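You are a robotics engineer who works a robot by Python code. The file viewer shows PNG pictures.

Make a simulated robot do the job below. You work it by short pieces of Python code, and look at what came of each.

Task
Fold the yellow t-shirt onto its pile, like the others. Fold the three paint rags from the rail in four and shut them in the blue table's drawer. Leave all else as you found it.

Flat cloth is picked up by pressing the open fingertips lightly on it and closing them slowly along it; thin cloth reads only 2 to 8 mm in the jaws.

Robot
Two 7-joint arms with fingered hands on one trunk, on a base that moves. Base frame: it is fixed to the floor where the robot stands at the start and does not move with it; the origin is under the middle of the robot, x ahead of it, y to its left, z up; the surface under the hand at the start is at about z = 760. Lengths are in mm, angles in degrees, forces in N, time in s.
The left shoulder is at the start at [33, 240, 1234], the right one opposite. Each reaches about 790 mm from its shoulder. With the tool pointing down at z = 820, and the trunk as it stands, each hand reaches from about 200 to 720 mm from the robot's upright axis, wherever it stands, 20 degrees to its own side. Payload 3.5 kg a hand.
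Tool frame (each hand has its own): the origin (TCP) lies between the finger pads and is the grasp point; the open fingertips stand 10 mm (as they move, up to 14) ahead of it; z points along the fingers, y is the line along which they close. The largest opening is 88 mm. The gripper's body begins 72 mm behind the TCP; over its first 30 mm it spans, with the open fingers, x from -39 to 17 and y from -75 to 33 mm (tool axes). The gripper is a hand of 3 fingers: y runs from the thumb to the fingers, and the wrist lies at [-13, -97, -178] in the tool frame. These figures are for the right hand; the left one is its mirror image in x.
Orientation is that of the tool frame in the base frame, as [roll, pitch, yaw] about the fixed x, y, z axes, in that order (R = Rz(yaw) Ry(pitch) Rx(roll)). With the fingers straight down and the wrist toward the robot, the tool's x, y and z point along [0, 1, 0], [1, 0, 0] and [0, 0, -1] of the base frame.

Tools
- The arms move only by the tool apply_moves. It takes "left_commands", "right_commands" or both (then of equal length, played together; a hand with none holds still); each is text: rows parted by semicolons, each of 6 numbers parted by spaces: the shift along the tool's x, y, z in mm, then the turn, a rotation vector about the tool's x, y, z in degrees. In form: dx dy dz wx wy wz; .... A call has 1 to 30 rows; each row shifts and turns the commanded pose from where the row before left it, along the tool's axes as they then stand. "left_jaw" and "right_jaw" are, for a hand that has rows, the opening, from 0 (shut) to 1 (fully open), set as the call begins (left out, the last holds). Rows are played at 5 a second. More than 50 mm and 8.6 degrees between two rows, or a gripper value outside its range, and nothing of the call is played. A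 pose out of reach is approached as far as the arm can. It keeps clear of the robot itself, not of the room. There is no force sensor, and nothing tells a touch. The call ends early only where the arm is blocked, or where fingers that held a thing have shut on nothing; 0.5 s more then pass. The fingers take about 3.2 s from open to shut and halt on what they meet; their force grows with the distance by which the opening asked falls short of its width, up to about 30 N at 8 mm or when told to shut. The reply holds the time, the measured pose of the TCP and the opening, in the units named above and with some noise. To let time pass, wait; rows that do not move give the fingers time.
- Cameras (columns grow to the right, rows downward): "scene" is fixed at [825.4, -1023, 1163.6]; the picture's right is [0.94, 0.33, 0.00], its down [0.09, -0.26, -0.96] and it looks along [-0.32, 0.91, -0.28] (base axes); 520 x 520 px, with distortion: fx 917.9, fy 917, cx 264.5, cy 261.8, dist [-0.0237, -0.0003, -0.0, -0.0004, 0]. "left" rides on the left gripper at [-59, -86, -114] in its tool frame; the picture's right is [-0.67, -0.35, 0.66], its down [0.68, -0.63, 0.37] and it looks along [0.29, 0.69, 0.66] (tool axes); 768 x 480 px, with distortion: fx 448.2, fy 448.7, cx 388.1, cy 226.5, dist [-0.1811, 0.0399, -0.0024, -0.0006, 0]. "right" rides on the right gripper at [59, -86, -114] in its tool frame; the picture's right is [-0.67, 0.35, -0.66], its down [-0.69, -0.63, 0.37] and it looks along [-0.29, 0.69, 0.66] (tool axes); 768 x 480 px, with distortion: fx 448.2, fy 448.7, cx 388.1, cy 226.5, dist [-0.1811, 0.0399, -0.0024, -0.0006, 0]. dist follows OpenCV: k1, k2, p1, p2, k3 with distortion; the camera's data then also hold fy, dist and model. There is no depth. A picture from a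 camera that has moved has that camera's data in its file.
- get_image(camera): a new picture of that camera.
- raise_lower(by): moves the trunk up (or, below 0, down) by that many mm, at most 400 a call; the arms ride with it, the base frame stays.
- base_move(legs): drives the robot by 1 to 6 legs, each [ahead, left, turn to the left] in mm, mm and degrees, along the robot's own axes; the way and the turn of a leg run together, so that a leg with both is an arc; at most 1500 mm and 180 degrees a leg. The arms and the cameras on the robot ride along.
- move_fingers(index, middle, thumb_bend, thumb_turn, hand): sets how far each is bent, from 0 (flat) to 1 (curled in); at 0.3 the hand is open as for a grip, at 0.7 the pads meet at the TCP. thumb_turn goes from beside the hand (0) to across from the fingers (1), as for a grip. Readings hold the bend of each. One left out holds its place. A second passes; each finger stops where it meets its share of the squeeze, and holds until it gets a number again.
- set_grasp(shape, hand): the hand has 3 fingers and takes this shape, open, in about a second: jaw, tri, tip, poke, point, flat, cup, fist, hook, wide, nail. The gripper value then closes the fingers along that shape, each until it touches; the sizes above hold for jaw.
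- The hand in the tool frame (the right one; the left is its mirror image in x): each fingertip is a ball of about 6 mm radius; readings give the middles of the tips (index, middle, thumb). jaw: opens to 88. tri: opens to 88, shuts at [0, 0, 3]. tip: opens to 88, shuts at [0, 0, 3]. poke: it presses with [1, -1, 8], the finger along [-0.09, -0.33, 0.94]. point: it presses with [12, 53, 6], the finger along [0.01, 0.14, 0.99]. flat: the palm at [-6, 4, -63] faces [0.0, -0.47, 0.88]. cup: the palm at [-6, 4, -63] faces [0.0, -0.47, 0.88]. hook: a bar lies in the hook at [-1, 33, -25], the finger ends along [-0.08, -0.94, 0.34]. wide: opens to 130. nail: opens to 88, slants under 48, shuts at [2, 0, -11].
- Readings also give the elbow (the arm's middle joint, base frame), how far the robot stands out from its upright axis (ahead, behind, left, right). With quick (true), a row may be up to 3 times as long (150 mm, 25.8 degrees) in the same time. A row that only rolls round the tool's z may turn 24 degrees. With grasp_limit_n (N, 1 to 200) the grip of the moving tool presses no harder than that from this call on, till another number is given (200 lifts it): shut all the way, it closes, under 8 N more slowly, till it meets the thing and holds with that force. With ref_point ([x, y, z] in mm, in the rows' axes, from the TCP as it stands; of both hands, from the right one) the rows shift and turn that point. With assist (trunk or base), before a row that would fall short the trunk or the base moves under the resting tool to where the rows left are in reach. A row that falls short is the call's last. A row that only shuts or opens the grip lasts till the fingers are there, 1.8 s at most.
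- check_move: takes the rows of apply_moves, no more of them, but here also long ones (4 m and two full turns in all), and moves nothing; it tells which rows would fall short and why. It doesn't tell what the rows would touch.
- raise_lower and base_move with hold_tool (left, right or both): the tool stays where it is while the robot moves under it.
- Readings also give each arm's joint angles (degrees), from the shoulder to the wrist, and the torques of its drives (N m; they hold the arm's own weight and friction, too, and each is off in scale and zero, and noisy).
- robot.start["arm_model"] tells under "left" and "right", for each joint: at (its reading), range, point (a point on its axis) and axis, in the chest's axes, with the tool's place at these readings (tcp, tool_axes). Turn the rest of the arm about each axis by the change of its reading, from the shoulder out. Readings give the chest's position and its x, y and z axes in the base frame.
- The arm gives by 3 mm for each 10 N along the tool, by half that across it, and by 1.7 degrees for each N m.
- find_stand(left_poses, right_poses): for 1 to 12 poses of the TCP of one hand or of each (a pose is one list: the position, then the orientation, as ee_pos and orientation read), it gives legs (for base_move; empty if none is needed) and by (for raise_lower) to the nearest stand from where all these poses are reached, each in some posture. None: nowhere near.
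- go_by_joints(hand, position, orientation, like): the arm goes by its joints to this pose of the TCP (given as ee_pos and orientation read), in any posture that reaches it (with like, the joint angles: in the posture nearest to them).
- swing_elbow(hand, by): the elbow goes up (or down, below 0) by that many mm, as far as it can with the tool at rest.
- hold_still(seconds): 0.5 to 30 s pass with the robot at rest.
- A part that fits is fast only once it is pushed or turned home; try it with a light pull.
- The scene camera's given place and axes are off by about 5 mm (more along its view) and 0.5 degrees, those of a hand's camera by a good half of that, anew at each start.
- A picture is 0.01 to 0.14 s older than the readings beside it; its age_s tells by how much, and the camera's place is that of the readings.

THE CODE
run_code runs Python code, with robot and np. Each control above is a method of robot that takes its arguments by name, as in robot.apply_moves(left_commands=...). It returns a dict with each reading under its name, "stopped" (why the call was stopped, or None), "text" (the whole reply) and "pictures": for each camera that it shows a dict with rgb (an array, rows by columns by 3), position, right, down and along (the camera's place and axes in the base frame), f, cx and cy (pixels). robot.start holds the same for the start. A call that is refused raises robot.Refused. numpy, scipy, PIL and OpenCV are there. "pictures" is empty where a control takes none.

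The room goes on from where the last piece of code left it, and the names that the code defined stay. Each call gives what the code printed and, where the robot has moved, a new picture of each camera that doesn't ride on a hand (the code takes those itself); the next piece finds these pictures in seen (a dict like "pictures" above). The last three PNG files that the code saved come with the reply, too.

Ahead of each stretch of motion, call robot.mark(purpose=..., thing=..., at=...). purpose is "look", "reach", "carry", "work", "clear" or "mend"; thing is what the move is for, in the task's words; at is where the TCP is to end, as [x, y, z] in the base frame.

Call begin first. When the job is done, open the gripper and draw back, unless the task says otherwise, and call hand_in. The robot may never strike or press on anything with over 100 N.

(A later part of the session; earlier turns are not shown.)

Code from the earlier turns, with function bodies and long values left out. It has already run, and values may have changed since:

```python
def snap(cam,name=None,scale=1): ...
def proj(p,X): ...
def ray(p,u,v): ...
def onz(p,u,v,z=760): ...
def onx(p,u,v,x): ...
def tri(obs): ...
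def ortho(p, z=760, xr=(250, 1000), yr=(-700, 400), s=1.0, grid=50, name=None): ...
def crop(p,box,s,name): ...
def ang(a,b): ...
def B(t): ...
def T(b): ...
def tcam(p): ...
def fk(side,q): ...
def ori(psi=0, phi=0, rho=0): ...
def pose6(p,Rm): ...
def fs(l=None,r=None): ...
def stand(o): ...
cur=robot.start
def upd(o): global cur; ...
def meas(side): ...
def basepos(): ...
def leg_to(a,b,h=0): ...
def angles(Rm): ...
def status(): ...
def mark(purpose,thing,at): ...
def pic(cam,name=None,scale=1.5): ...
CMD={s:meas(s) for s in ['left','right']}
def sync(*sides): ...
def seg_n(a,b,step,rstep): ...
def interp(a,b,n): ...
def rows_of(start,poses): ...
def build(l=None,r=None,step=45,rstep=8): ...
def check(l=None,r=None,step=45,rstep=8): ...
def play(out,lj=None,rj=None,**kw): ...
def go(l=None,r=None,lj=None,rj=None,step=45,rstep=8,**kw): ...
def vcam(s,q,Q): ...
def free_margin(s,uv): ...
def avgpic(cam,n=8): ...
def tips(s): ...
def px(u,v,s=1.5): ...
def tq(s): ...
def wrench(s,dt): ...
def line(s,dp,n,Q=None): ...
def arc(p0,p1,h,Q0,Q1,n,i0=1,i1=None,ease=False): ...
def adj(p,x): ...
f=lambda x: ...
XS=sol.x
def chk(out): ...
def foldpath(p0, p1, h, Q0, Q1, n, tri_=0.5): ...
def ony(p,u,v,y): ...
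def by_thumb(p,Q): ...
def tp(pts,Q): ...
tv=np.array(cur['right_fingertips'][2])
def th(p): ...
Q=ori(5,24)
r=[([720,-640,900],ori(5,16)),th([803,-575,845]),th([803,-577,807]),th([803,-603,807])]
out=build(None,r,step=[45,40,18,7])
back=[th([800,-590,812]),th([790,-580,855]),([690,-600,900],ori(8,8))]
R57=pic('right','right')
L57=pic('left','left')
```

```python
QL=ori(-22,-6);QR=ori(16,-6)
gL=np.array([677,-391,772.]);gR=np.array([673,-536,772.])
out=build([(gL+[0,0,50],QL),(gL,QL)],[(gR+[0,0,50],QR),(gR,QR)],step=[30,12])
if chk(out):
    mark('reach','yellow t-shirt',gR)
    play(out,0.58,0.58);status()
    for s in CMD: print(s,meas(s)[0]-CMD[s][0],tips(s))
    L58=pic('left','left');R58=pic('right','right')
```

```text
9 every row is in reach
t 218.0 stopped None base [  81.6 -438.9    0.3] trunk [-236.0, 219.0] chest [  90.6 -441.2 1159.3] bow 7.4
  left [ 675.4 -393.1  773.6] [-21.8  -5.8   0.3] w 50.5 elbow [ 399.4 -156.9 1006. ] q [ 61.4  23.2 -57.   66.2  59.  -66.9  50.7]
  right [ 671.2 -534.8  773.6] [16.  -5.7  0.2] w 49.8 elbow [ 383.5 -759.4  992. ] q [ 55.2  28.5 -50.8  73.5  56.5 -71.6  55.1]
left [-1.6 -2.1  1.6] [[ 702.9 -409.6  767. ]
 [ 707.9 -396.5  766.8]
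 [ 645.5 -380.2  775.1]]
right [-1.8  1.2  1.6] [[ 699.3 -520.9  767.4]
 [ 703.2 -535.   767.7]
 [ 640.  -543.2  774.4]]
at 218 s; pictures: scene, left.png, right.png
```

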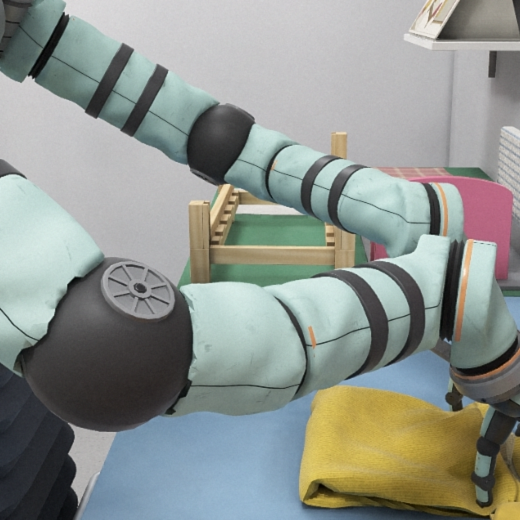

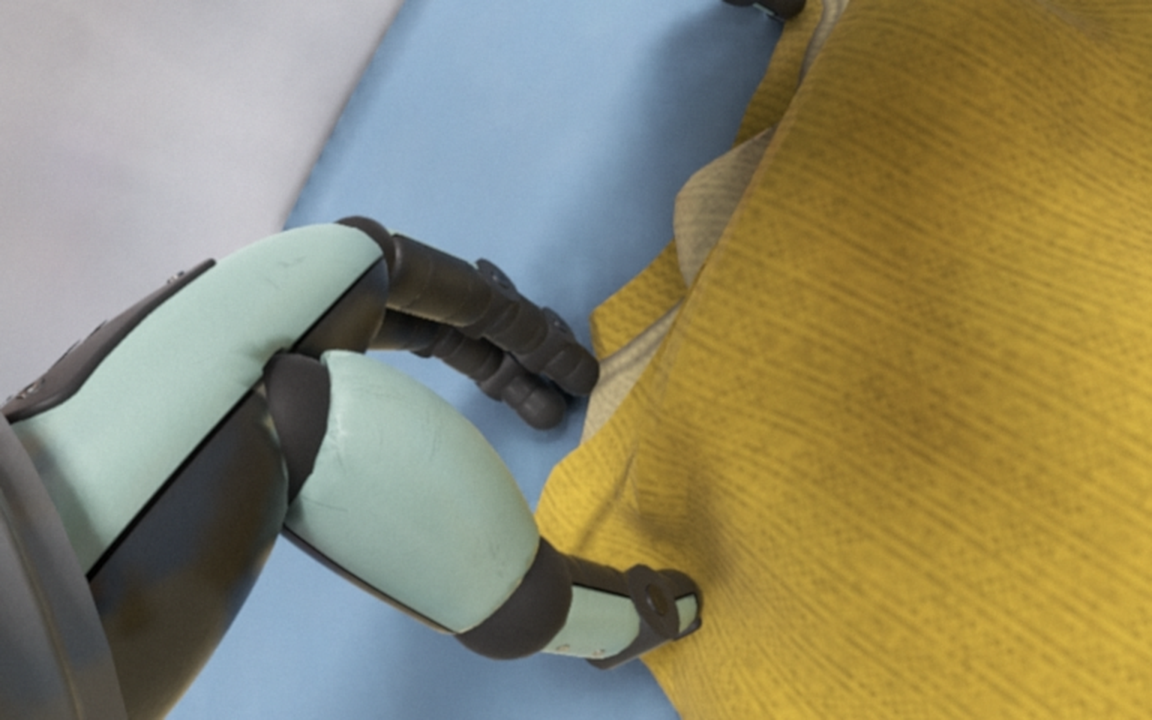

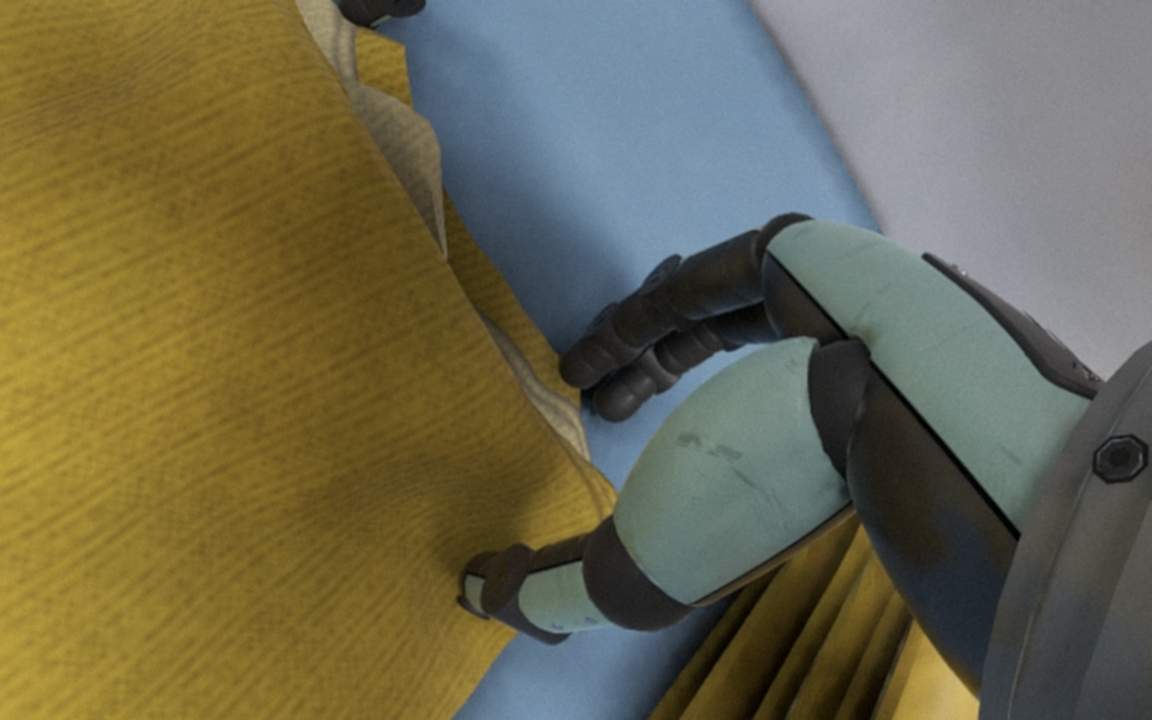

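```python
status()
ps=adj(pic('scene','S50'),XS); pl=pic('left','L50'); pr=pic('right','R50')
```

```text
t 218.0 stopped None base [  81.6 -438.9    0.3] trunk [-236.0, 219.0] chest [  90.6 -441.2 1159.3] bow 7.4
  left [ 675.4 -393.1  773.6] [-21.8  -5.8   0.3] w 50.5 elbow [ 399.4 -156.9 1006. ] q [ 61.4  23.2 -57.   66.2  59.  -66.9  50.7]
  right [ 671.2 -534.8  773.6] [16.  -5.7  0.2] w 49.8 elbow [ 383.5 -759.4  992. ] q [ 55.2  28.5 -50.8  73.5  56.5 -71.6  55.1]
at 218 s; pictures: S50.png, L50.png, R50.png
```

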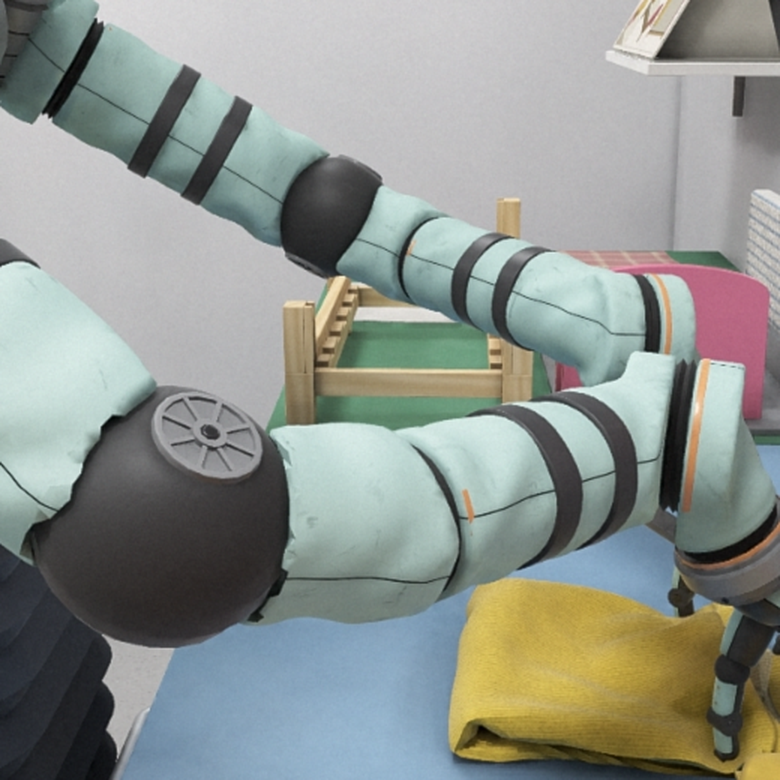

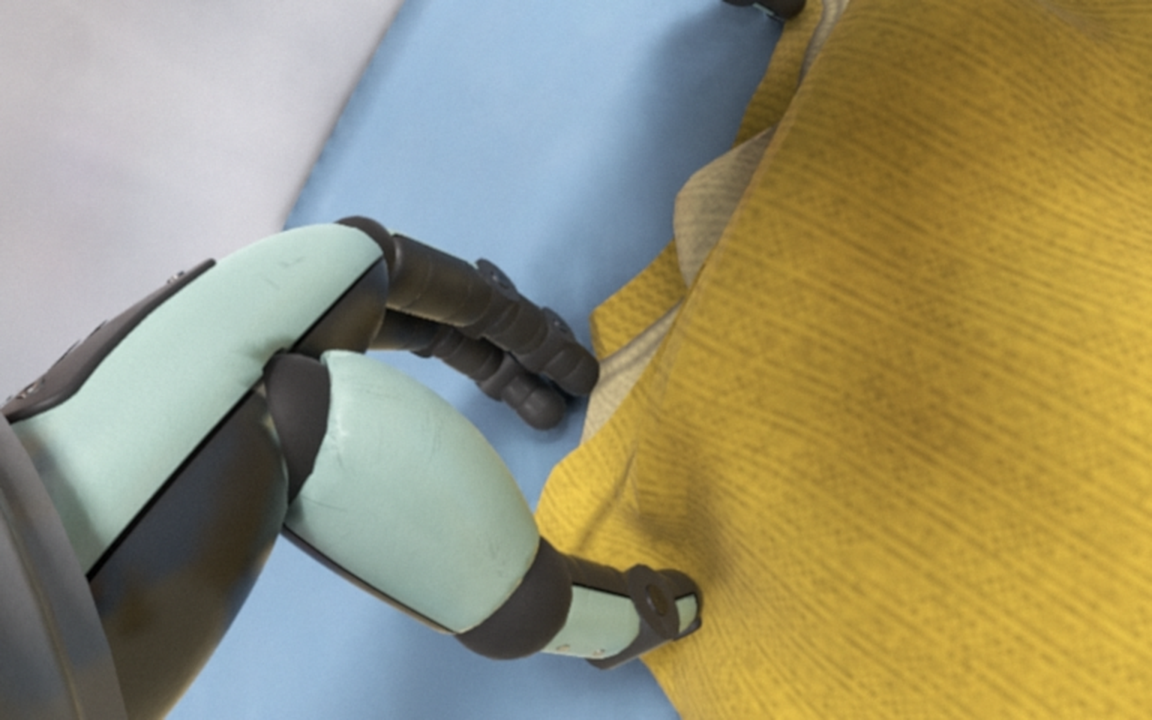

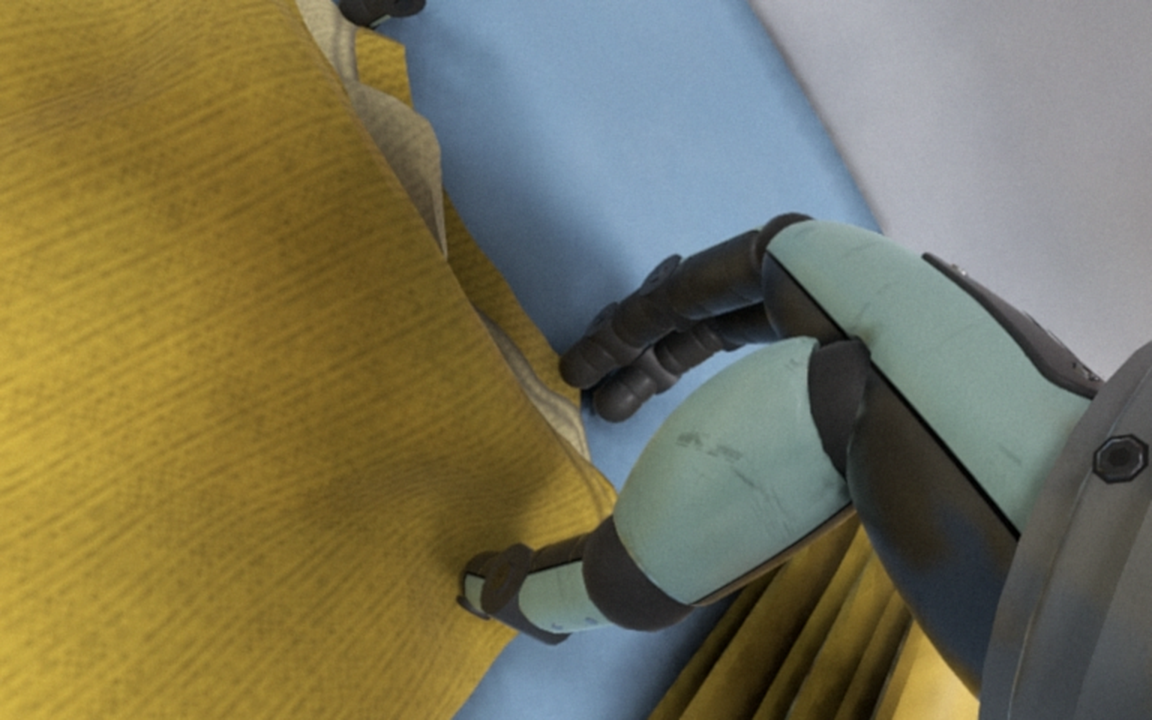

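```python
print(CMD['left'][0],CMD['right'][0]); print(tips('left'),tips('right'))
mark('reach','yellow t-shirt',(660,-463,772))
dl=-19*np.array([np.cos(np.radians(-22)),np.sin(np.radians(-22)),0]); dr=-19*np.array([np.cos(np.radians(16)),np.sin(np.radians(16)),0])
L=line('left',dl,7);R_=line('right',dr,7)
out={'left':L+[L[-1]]*3,'right':R_+[R_[-1]]*3}
play(out,0,0);status()
pl=pic('left','L51'); pr=pic('right','R51')
```

```text
[ 677. -391.  772.] [ 673. -536.  772.]
[[ 702.9 -409.6  767. ]
 [ 707.9 -396.5  766.8]
 [ 645.5 -380.2  775.1]] [[ 699.3 -520.9  767.4]
 [ 703.2 -535.   767.7]
 [ 640.  -543.2  774.4]]
t 220.6 stopped None base [  81.6 -438.9    0.3] trunk [-236.0, 219.0] chest [  89.5 -441.1 1159.2] bow 7.4
  left [ 657.5 -386.5  774.6] [-21.9  -6.1   0.2] w 3.0 elbow [ 392.1 -139.9 1001. ] q [ 59.2  25.8 -56.9  72.6  58.6 -69.7  54. ]
  right [ 653.3 -539.   774.9] [16.  -5.8  0.2] w 1.0 elbow [ 374.3 -772.2  987. ] q [ 52.9  30.6 -50.7  79.3  56.1 -74.   58.1]
at 221 s; pictures: scene, L51.png, R51.png
```

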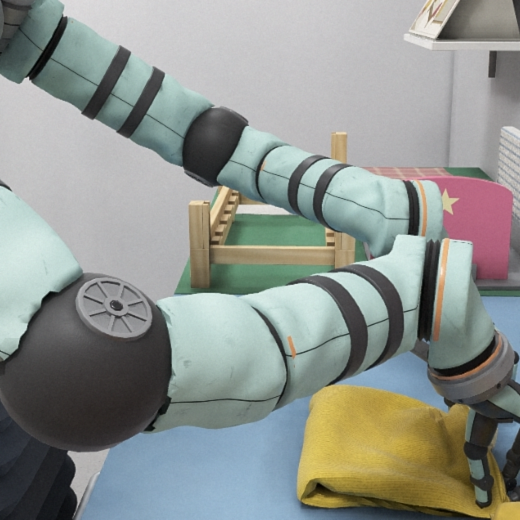

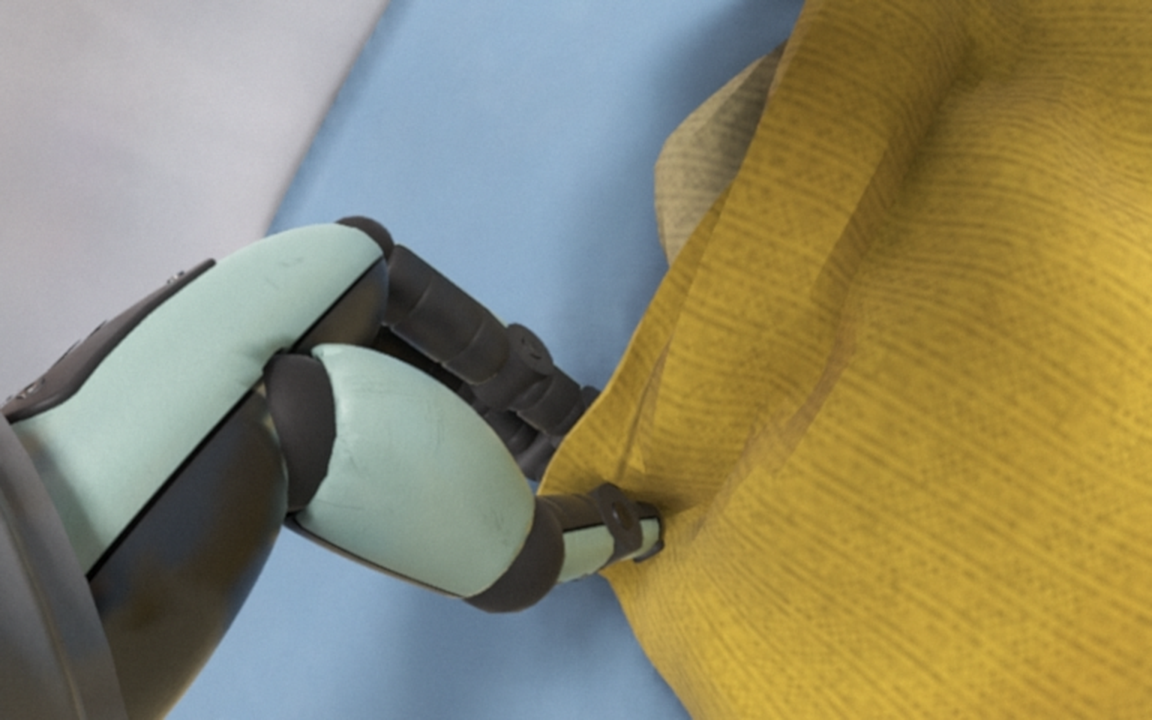

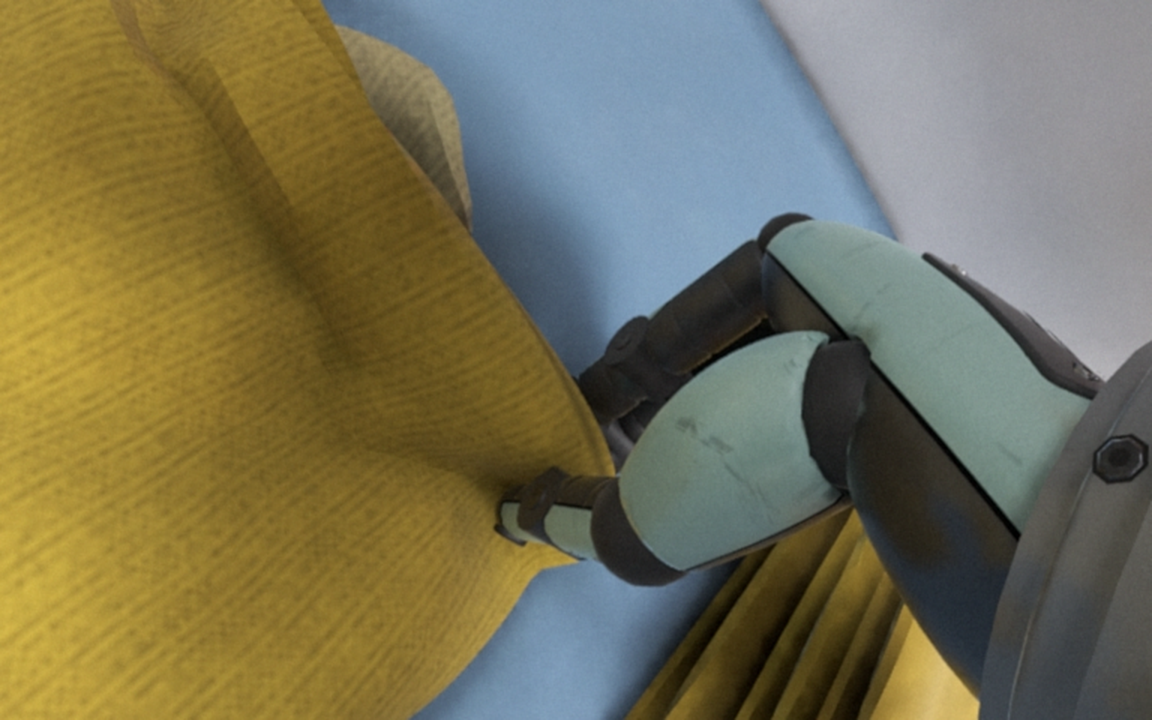

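```python
mark('carry','yellow t-shirt',(640,-463,845))
QL=ori(-22,5);QR=ori(16,5)
go([((650,-384,805),ori(-22,-2)),((638,-384,845),QL)],[((647,-541,805),ori(16,-2)),((636,-541,845),QR)],step=12)
status()
ps=adj(pic('scene','S52'),XS);pl=pic('left','L52'); pr=pic('right','R52')
```

```text
t 222.9 stopped None base [  81.6 -438.9    0.3] trunk [-236.0, 219.0] chest [  91.6 -441.2 1159.3] bow 7.5
  left [ 636.7 -386.   844.1] [-21.8   4.8   0.1] w 0.0 elbow [ 378.8  -91.8 1006. ] q [ 55.9  34.7 -54.3  95.7  51.  -75.   66.9]
  right [ 634.4 -539.8  845.3] [15.9  5.1  0.3] w 0.0 elbow [ 357.1 -814.   992. ] q [ 49.3  38.3 -47.6 100.6  49.7 -79.4  69.2]
at 223 s; pictures: scene, S52.png, L52.png, R52.png
```

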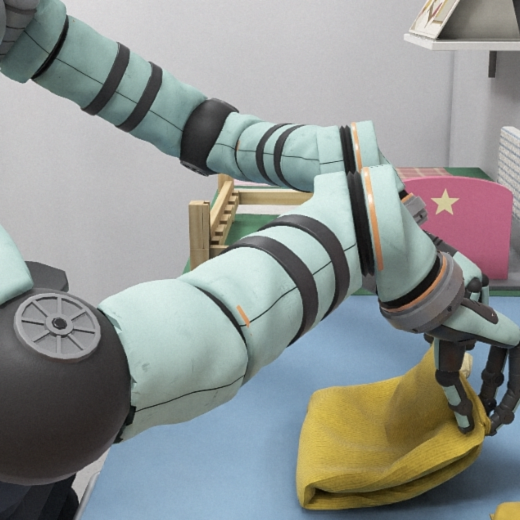

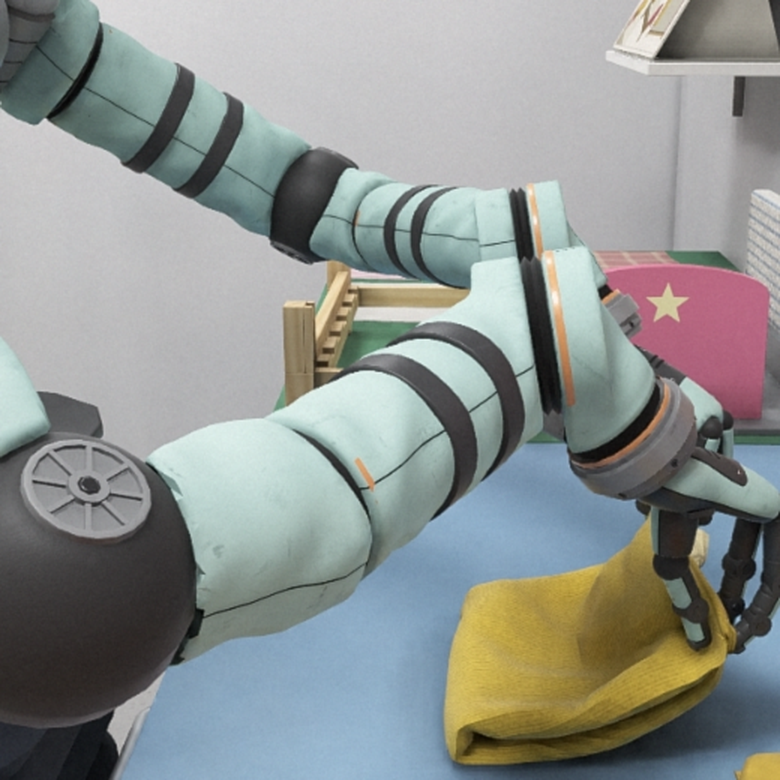

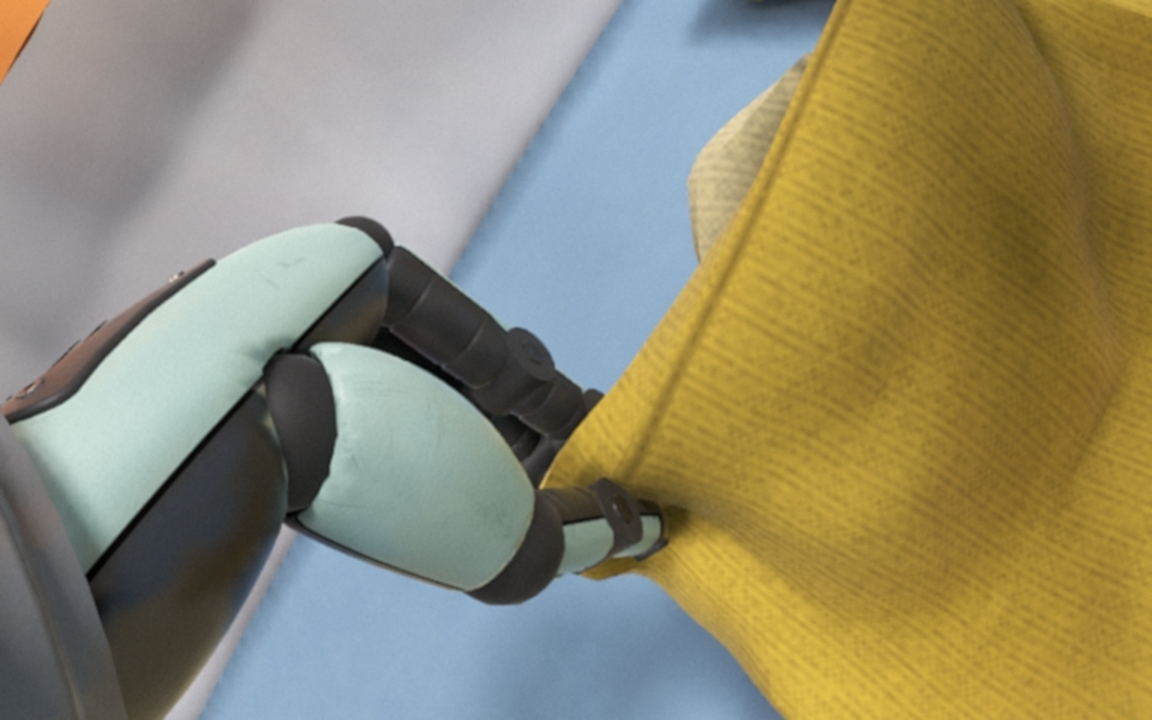

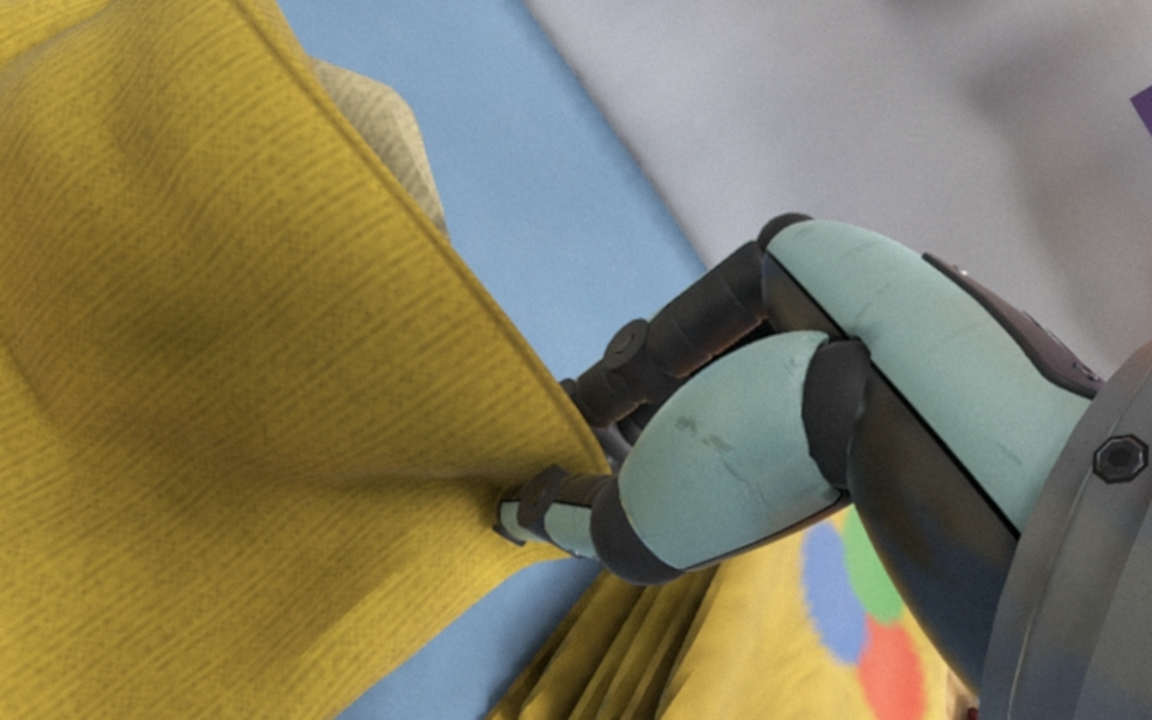

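```python
mark('carry','yellow t-shirt',(610,-463,1025))
l=[((618,-385,900),ori(-20,16)),((603,-386,960),ori(-19,27)),((610,-386,1025),ori(-18,35))]
r=[((617,-540,900),ori(16,16)),((603,-539,960),ori(17,27)),((610,-539,1025),ori(18,35))]
out=build(l,r,step=22);print(chk(out))
play(out);status()
ps=adj(pic('scene','S53'),XS);pl=pic('left','L53'); pr=pic('right','R53')
```

```text
9 every row is in reach
True
t 225.5 stopped None base [  81.6 -438.9    0.3] trunk [-236.0, 219.0] chest [  91.5 -441.3 1159.4] bow 7.5
  left [ 609.1 -388.6 1023.6] [-17.8  34.7   0.2] w 0.0 elbow [ 366.9  -62.9 1012. ] q [ 53.2  39.7 -43.7 125.6  32.7 -88.2  83.7]
  right [ 608.5 -538.3 1024.7] [17.9 35.3  0.1] w 0.0 elbow [ 339.9 -855.8 1011. ] q [ 46.5  46.7 -36.9 129.2  34.1 -81.6  78.5]
at 226 s; pictures: scene, S53.png, L53.png, R53.png
```

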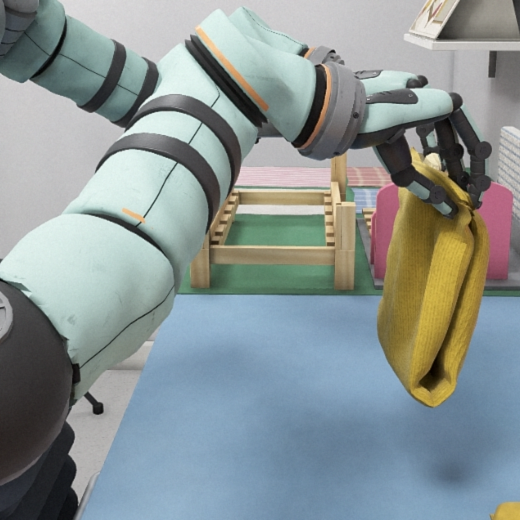

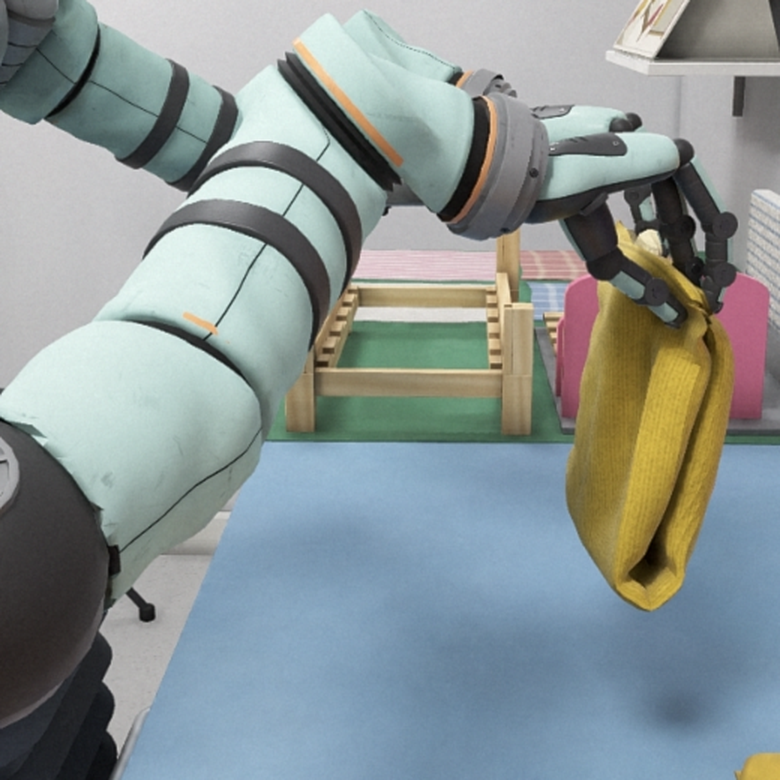

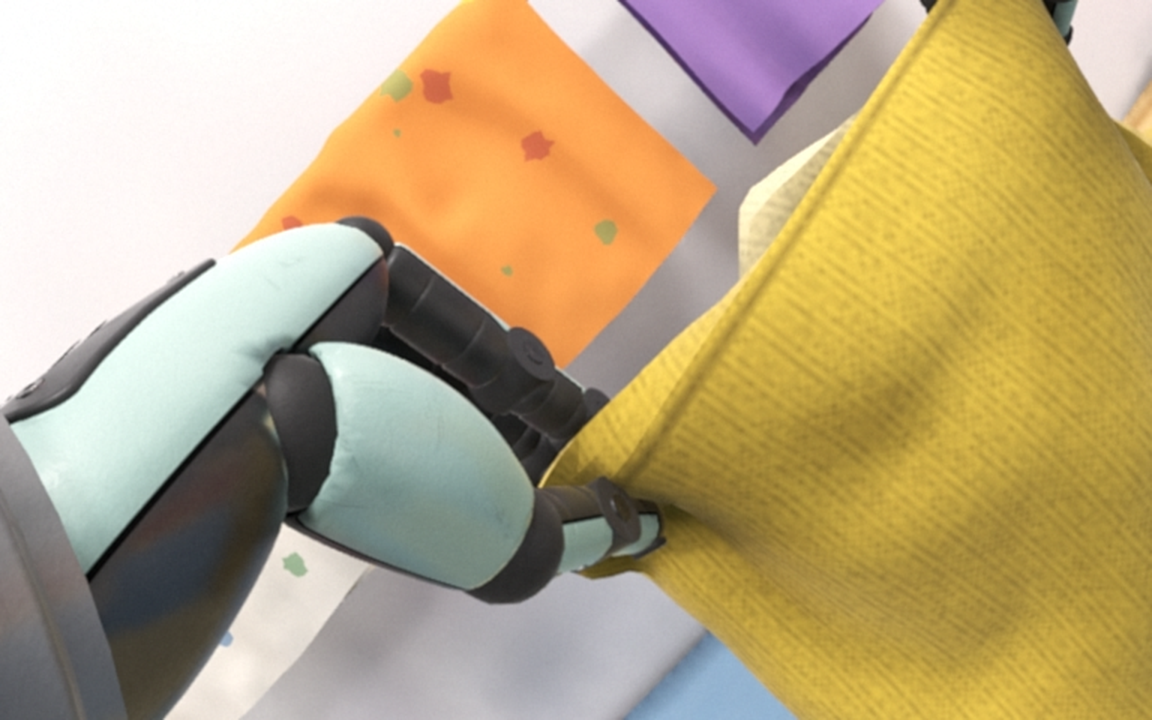

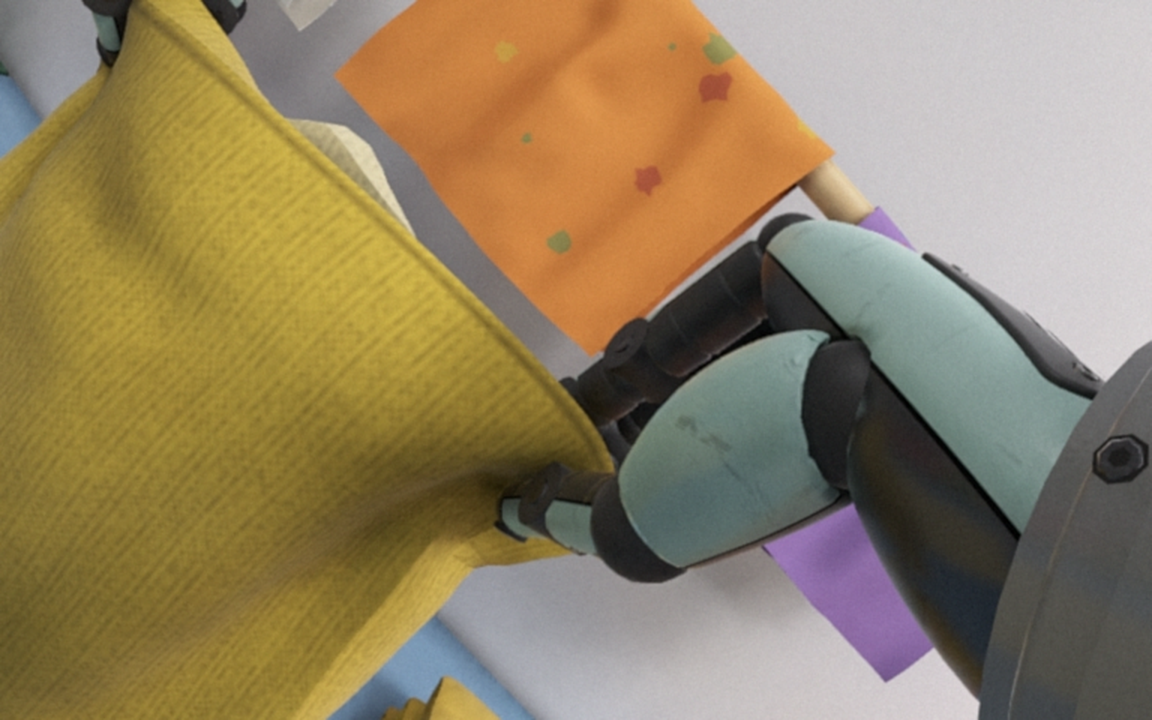

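```python
P53=(ps,pl,pr)
for b in (-540,-560):
    print(b,ony(ps,*px(648,610),b),ony(ps,*px(705,318),b),ony(ps,*px(612,585),b),ony(ps,*px(688,575),b))
print('left end',ony(ps,*px(567,490),-365))
def tr(a,b): return tri([(pl,*px(*a)),(pr,*px(*b))])
print('orange BR',tr((717,189),(591,356)))
print('TR',tr((527,0),(833,153)))
print('green',tr((605,232),(559,242)),'red',tr((537,146),(648,179)),'red2',tr((436,87),(715,87)),'green top',tr((397,86),(717,48)),'small',tr((507,270),(527,138)))
print('orange BL',onx(pr,*px(335,75),838))
print('purple BL',onx(pl,*px(756,143),838),onx(pr,*px(763,547),838),'BR',onx(pr,*px(886,682),838))
print('white BR',onx(pr,*px(300,30),838))
```

```text
-540 [ 595.9 -540.   854.4] [ 616.8 -540.  1012.9] [ 576.3 -540.   868.6] [ 615.9 -540.   874.6]
-560 [ 592.6 -560.   863.7] [ 613.  -560.  1017.4] [ 573.7 -560.   877.4] [ 612.  -560.   883.3]
left end [ 568.  -365.   858.2]
orange BR (array([ 837.7, -526.4, 1013.5]), [1.3944413777631373, 1.3944413777631883])
TR (array([ 822.7, -530. , 1172.6]), [12.363078818088836, 12.36307881808888])
green (array([ 848.4, -465.1, 1043.4]), [0.43849703441615967, 0.43849703441622356]) red (array([ 842.2, -474.1, 1104.7]), [0.43232370527712155, 0.432323705277169]) red2 (array([ 843.9, -460.9, 1168.5]), [0.2236600816897503, 0.22366008168987578]) green top (array([ 839.1, -446.2, 1183.5]), [0.3905547530805333, 0.3905547530806359]) small (array([ 837.5, -410.8, 1070.6]), [0.21357581343749676, 0.21357581343743828])
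orange BL [ 838.  -297.8 1012.7]
purple BL [ 838.  -563.4 1012.7] [ 838.  -675.7 1015.1] BR [ 838.  -797.3 1015.7]
white BR [ 838.  -258.2 1015. ]
at 226 s; pictures: none, as the robot has not moved
```

```python
mark('carry','yellow t-shirt',(628,-706,1025))
upd(robot.base_move(legs=[leg_to(98,-683,0)]));sync();status()
ps=adj(pic('scene','S54'),XS);pl=pic('left','L54'); pr=pic('right','R54')
```

```text
t 228.2 stopped None base [  98.6 -697.9    0.1] trunk [-236.0, 218.0] chest [ 108.4 -696.1 1159.4] bow 7.5
  left [ 626.  -644.7 1023.4] [-18.   34.7   0.2] w 0.0 elbow [ 383.9 -317.5 1012. ] q [ 53.1  39.7 -43.7 125.6  32.8 -88.2  83.7]
  right [ 625.2 -794.7 1024.2] [17.7 35.3  0.2] w 0.0 elbow [  355.  -1109.8  1011. ] q [ 46.5  46.8 -36.9 129.2  34.1 -81.5  78.5]
at 229 s; pictures: scene, S54.png, L54.png, R54.png
```

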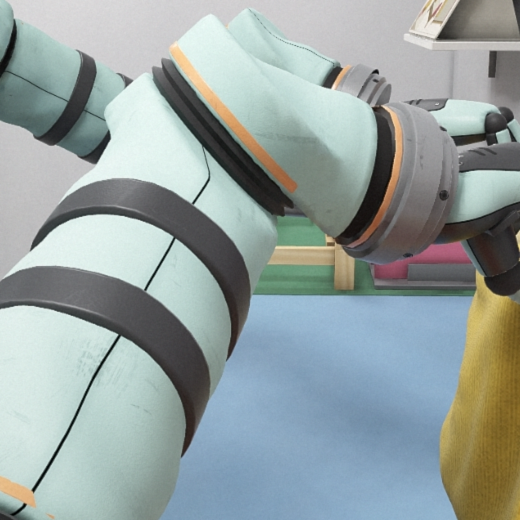

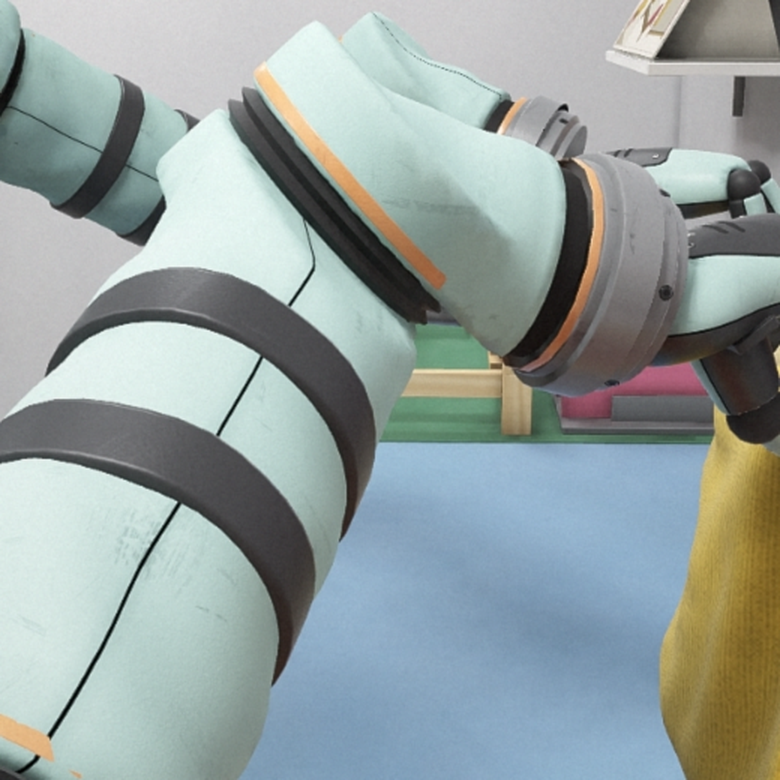

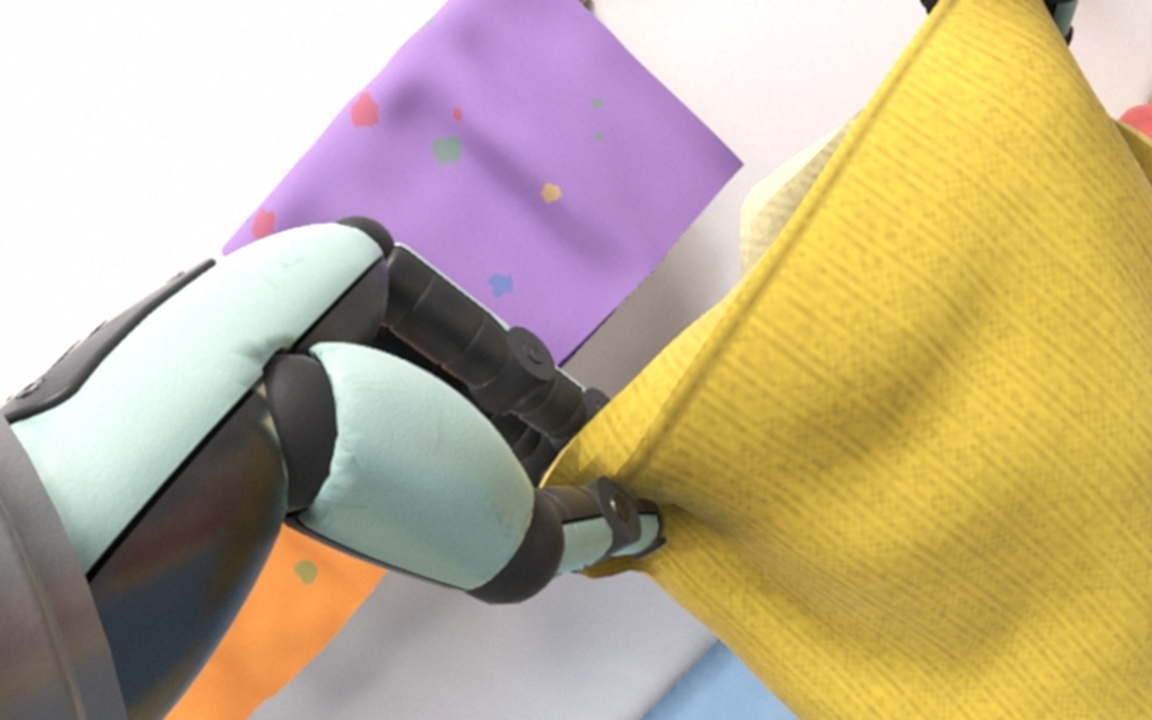

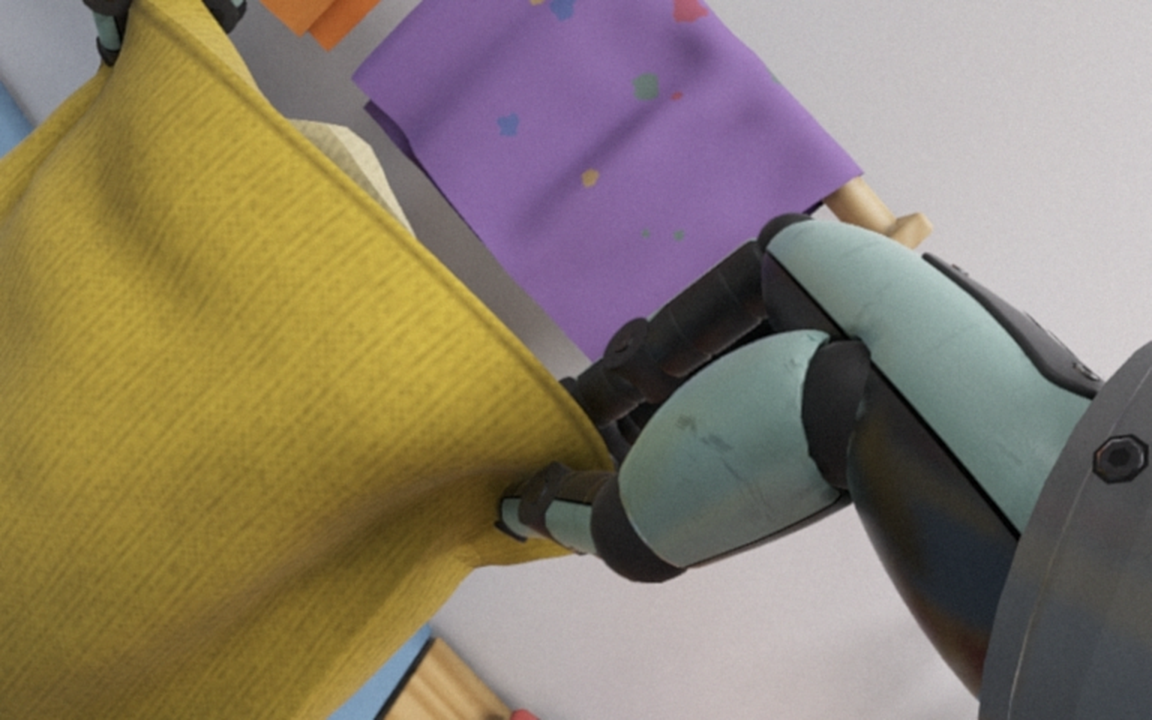

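```python
P54=(ps,pl,pr)
print('purple pts',tr((447,149),(646,87)),tr((551,193),(590,177)),tr((500,285),(509,125)),tr((597,103),(679,235)),tr((364,109),(688,8)))
print('purple BR',onx(pl,*px(743,164),838),'BL',onx(pr,*px(352,77),838),'TR',onx(pr,*px(863,176),853),'rail end',onx(pr,*px(885,222),853))
print(CMD['left'][0],CMD['right'][0])
mark('carry','yellow t-shirt',(820,-706,996))
l=[((730,-634,1010),ori(-15,46)),((800,-631,1000),ori(-13,54)),((820,-631,996),ori(-13,55))]
r=[((730,-784,1010),ori(15,46)),((800,-781,1000),ori(13,54)),((820,-781,996),ori(13,55))]
out=build(l,r,step=[28,22,10]);print(chk(out))
```

```text
purple pts (array([ 847.5, -693. , 1137.7]), [0.3082751424420456, 0.30827514244201537]) (array([ 834. , -711.1, 1080.6]), [0.6101001784378601, 0.6101001784376366]) (array([ 843.2, -657.1, 1068.1]), [0.3088442535000491, 0.30884425350029787]) (array([ 839.2, -765.2, 1095. ]), [0.4672580523564211, 0.46725805235621987]) (array([ 837.8, -678.6, 1182.3]), [0.7454093134611631, 0.7454093134611199])
purple BR [ 838.  -797.2 1012.9] BL [ 838.  -572.4 1022. ] TR [ 853.  -808.6 1193.6] rail end [ 853.  -835.5 1186. ]
[ 626.  -644.7 1023.4] [ 625.2 -794.7 1024.2]
11 every row is in reach
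True
at 229 s; pictures: scene
```

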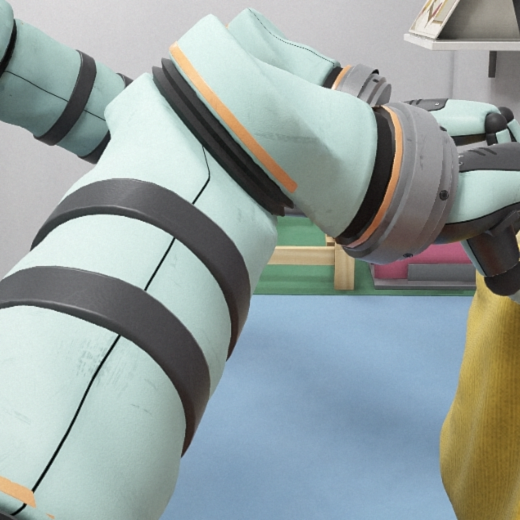

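```python
play(out);status()
pl=pic('left','L55'); pr=pic('right','R55')
```

```text
t 231.7 stopped None base [  98.7 -697.7    0.1] trunk [-236.0, 218.0] chest [ 109.5 -694.5 1159.1] bow 7.6
  left [ 820.4 -629.6  995.5] [-13.1  54.6  -0.2] w 0.0 elbow [ 409.5 -380.  1007. ] q [ 58.4  28.1 -44.9  77.  -19.1 -39.1  91.1]
  right [ 820.4 -780.2  995.8] [13.3 54.8 -0.2] w 0.0 elbow [  397.7 -1013.1   990. ] q [ 53.9  27.5 -37.2  78.7 -17.8 -34.7  81.1]
at 233 s; pictures: scene, L55.png, R55.png
```

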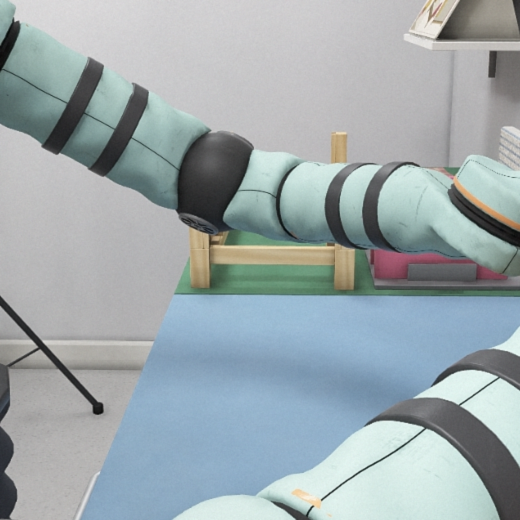

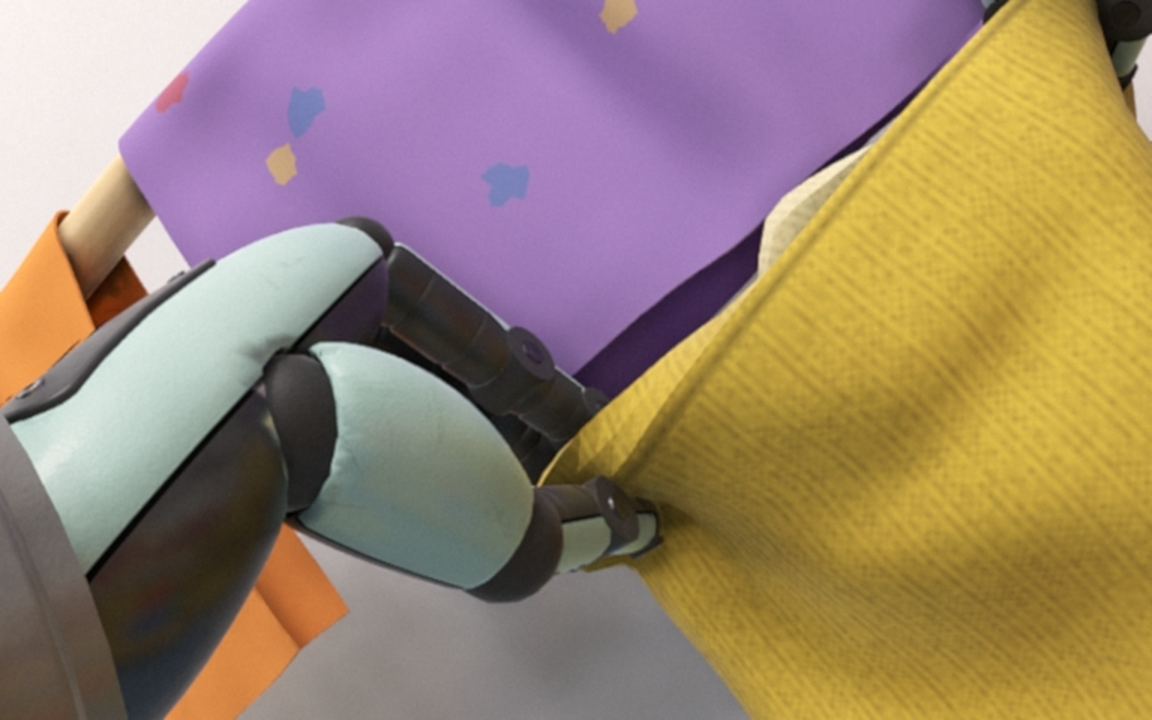

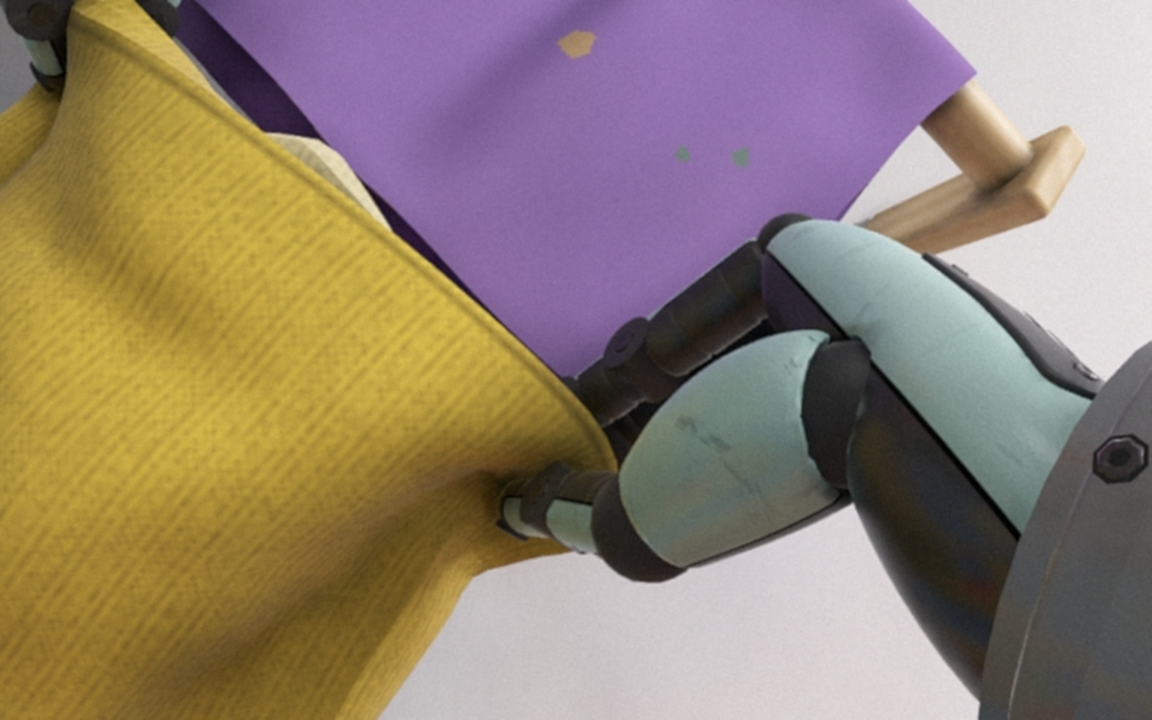

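```python
mark('carry','yellow t-shirt',(664,-706,853))
W=[((815,974),55),((784,955),56),((730,923),58),((686,884),60),((666,855),60)]
l=[((a,-631,z),ori(-13,f)) for (a,z),f in W]
r=[((a,-781,z),ori(13,f)) for (a,z),f in W]
out=build(l,r,step=[11,15,18,18,13]);print(chk(out))
play(out);status()
pl=pic('left','L56'); pr=pic('right','R56')
```

```text
17 every row is in reach
True
t 236.8 stopped None base [  98.7 -697.7    0.1] trunk [-236.0, 218.0] chest [ 107.7 -694.4 1159.4] bow 7.4
  left [ 665.6 -630.2  855.8] [-12.4  60.   -0.6] w 0.0 elbow [ 277.3 -360.8  897. ] q [ 27.5  24.5 -46.8  92.7 -61.  -45.3 114. ]
  right [ 666.4 -780.9  855.2] [13.  59.9  0. ] w 0.0 elbow [  244.7 -1016.8   880. ] q [ 20.3  20.6 -35.4  93.9 -69.3 -32.5 107.6]
at 237 s; pictures: scene, L56.png, R56.png
```

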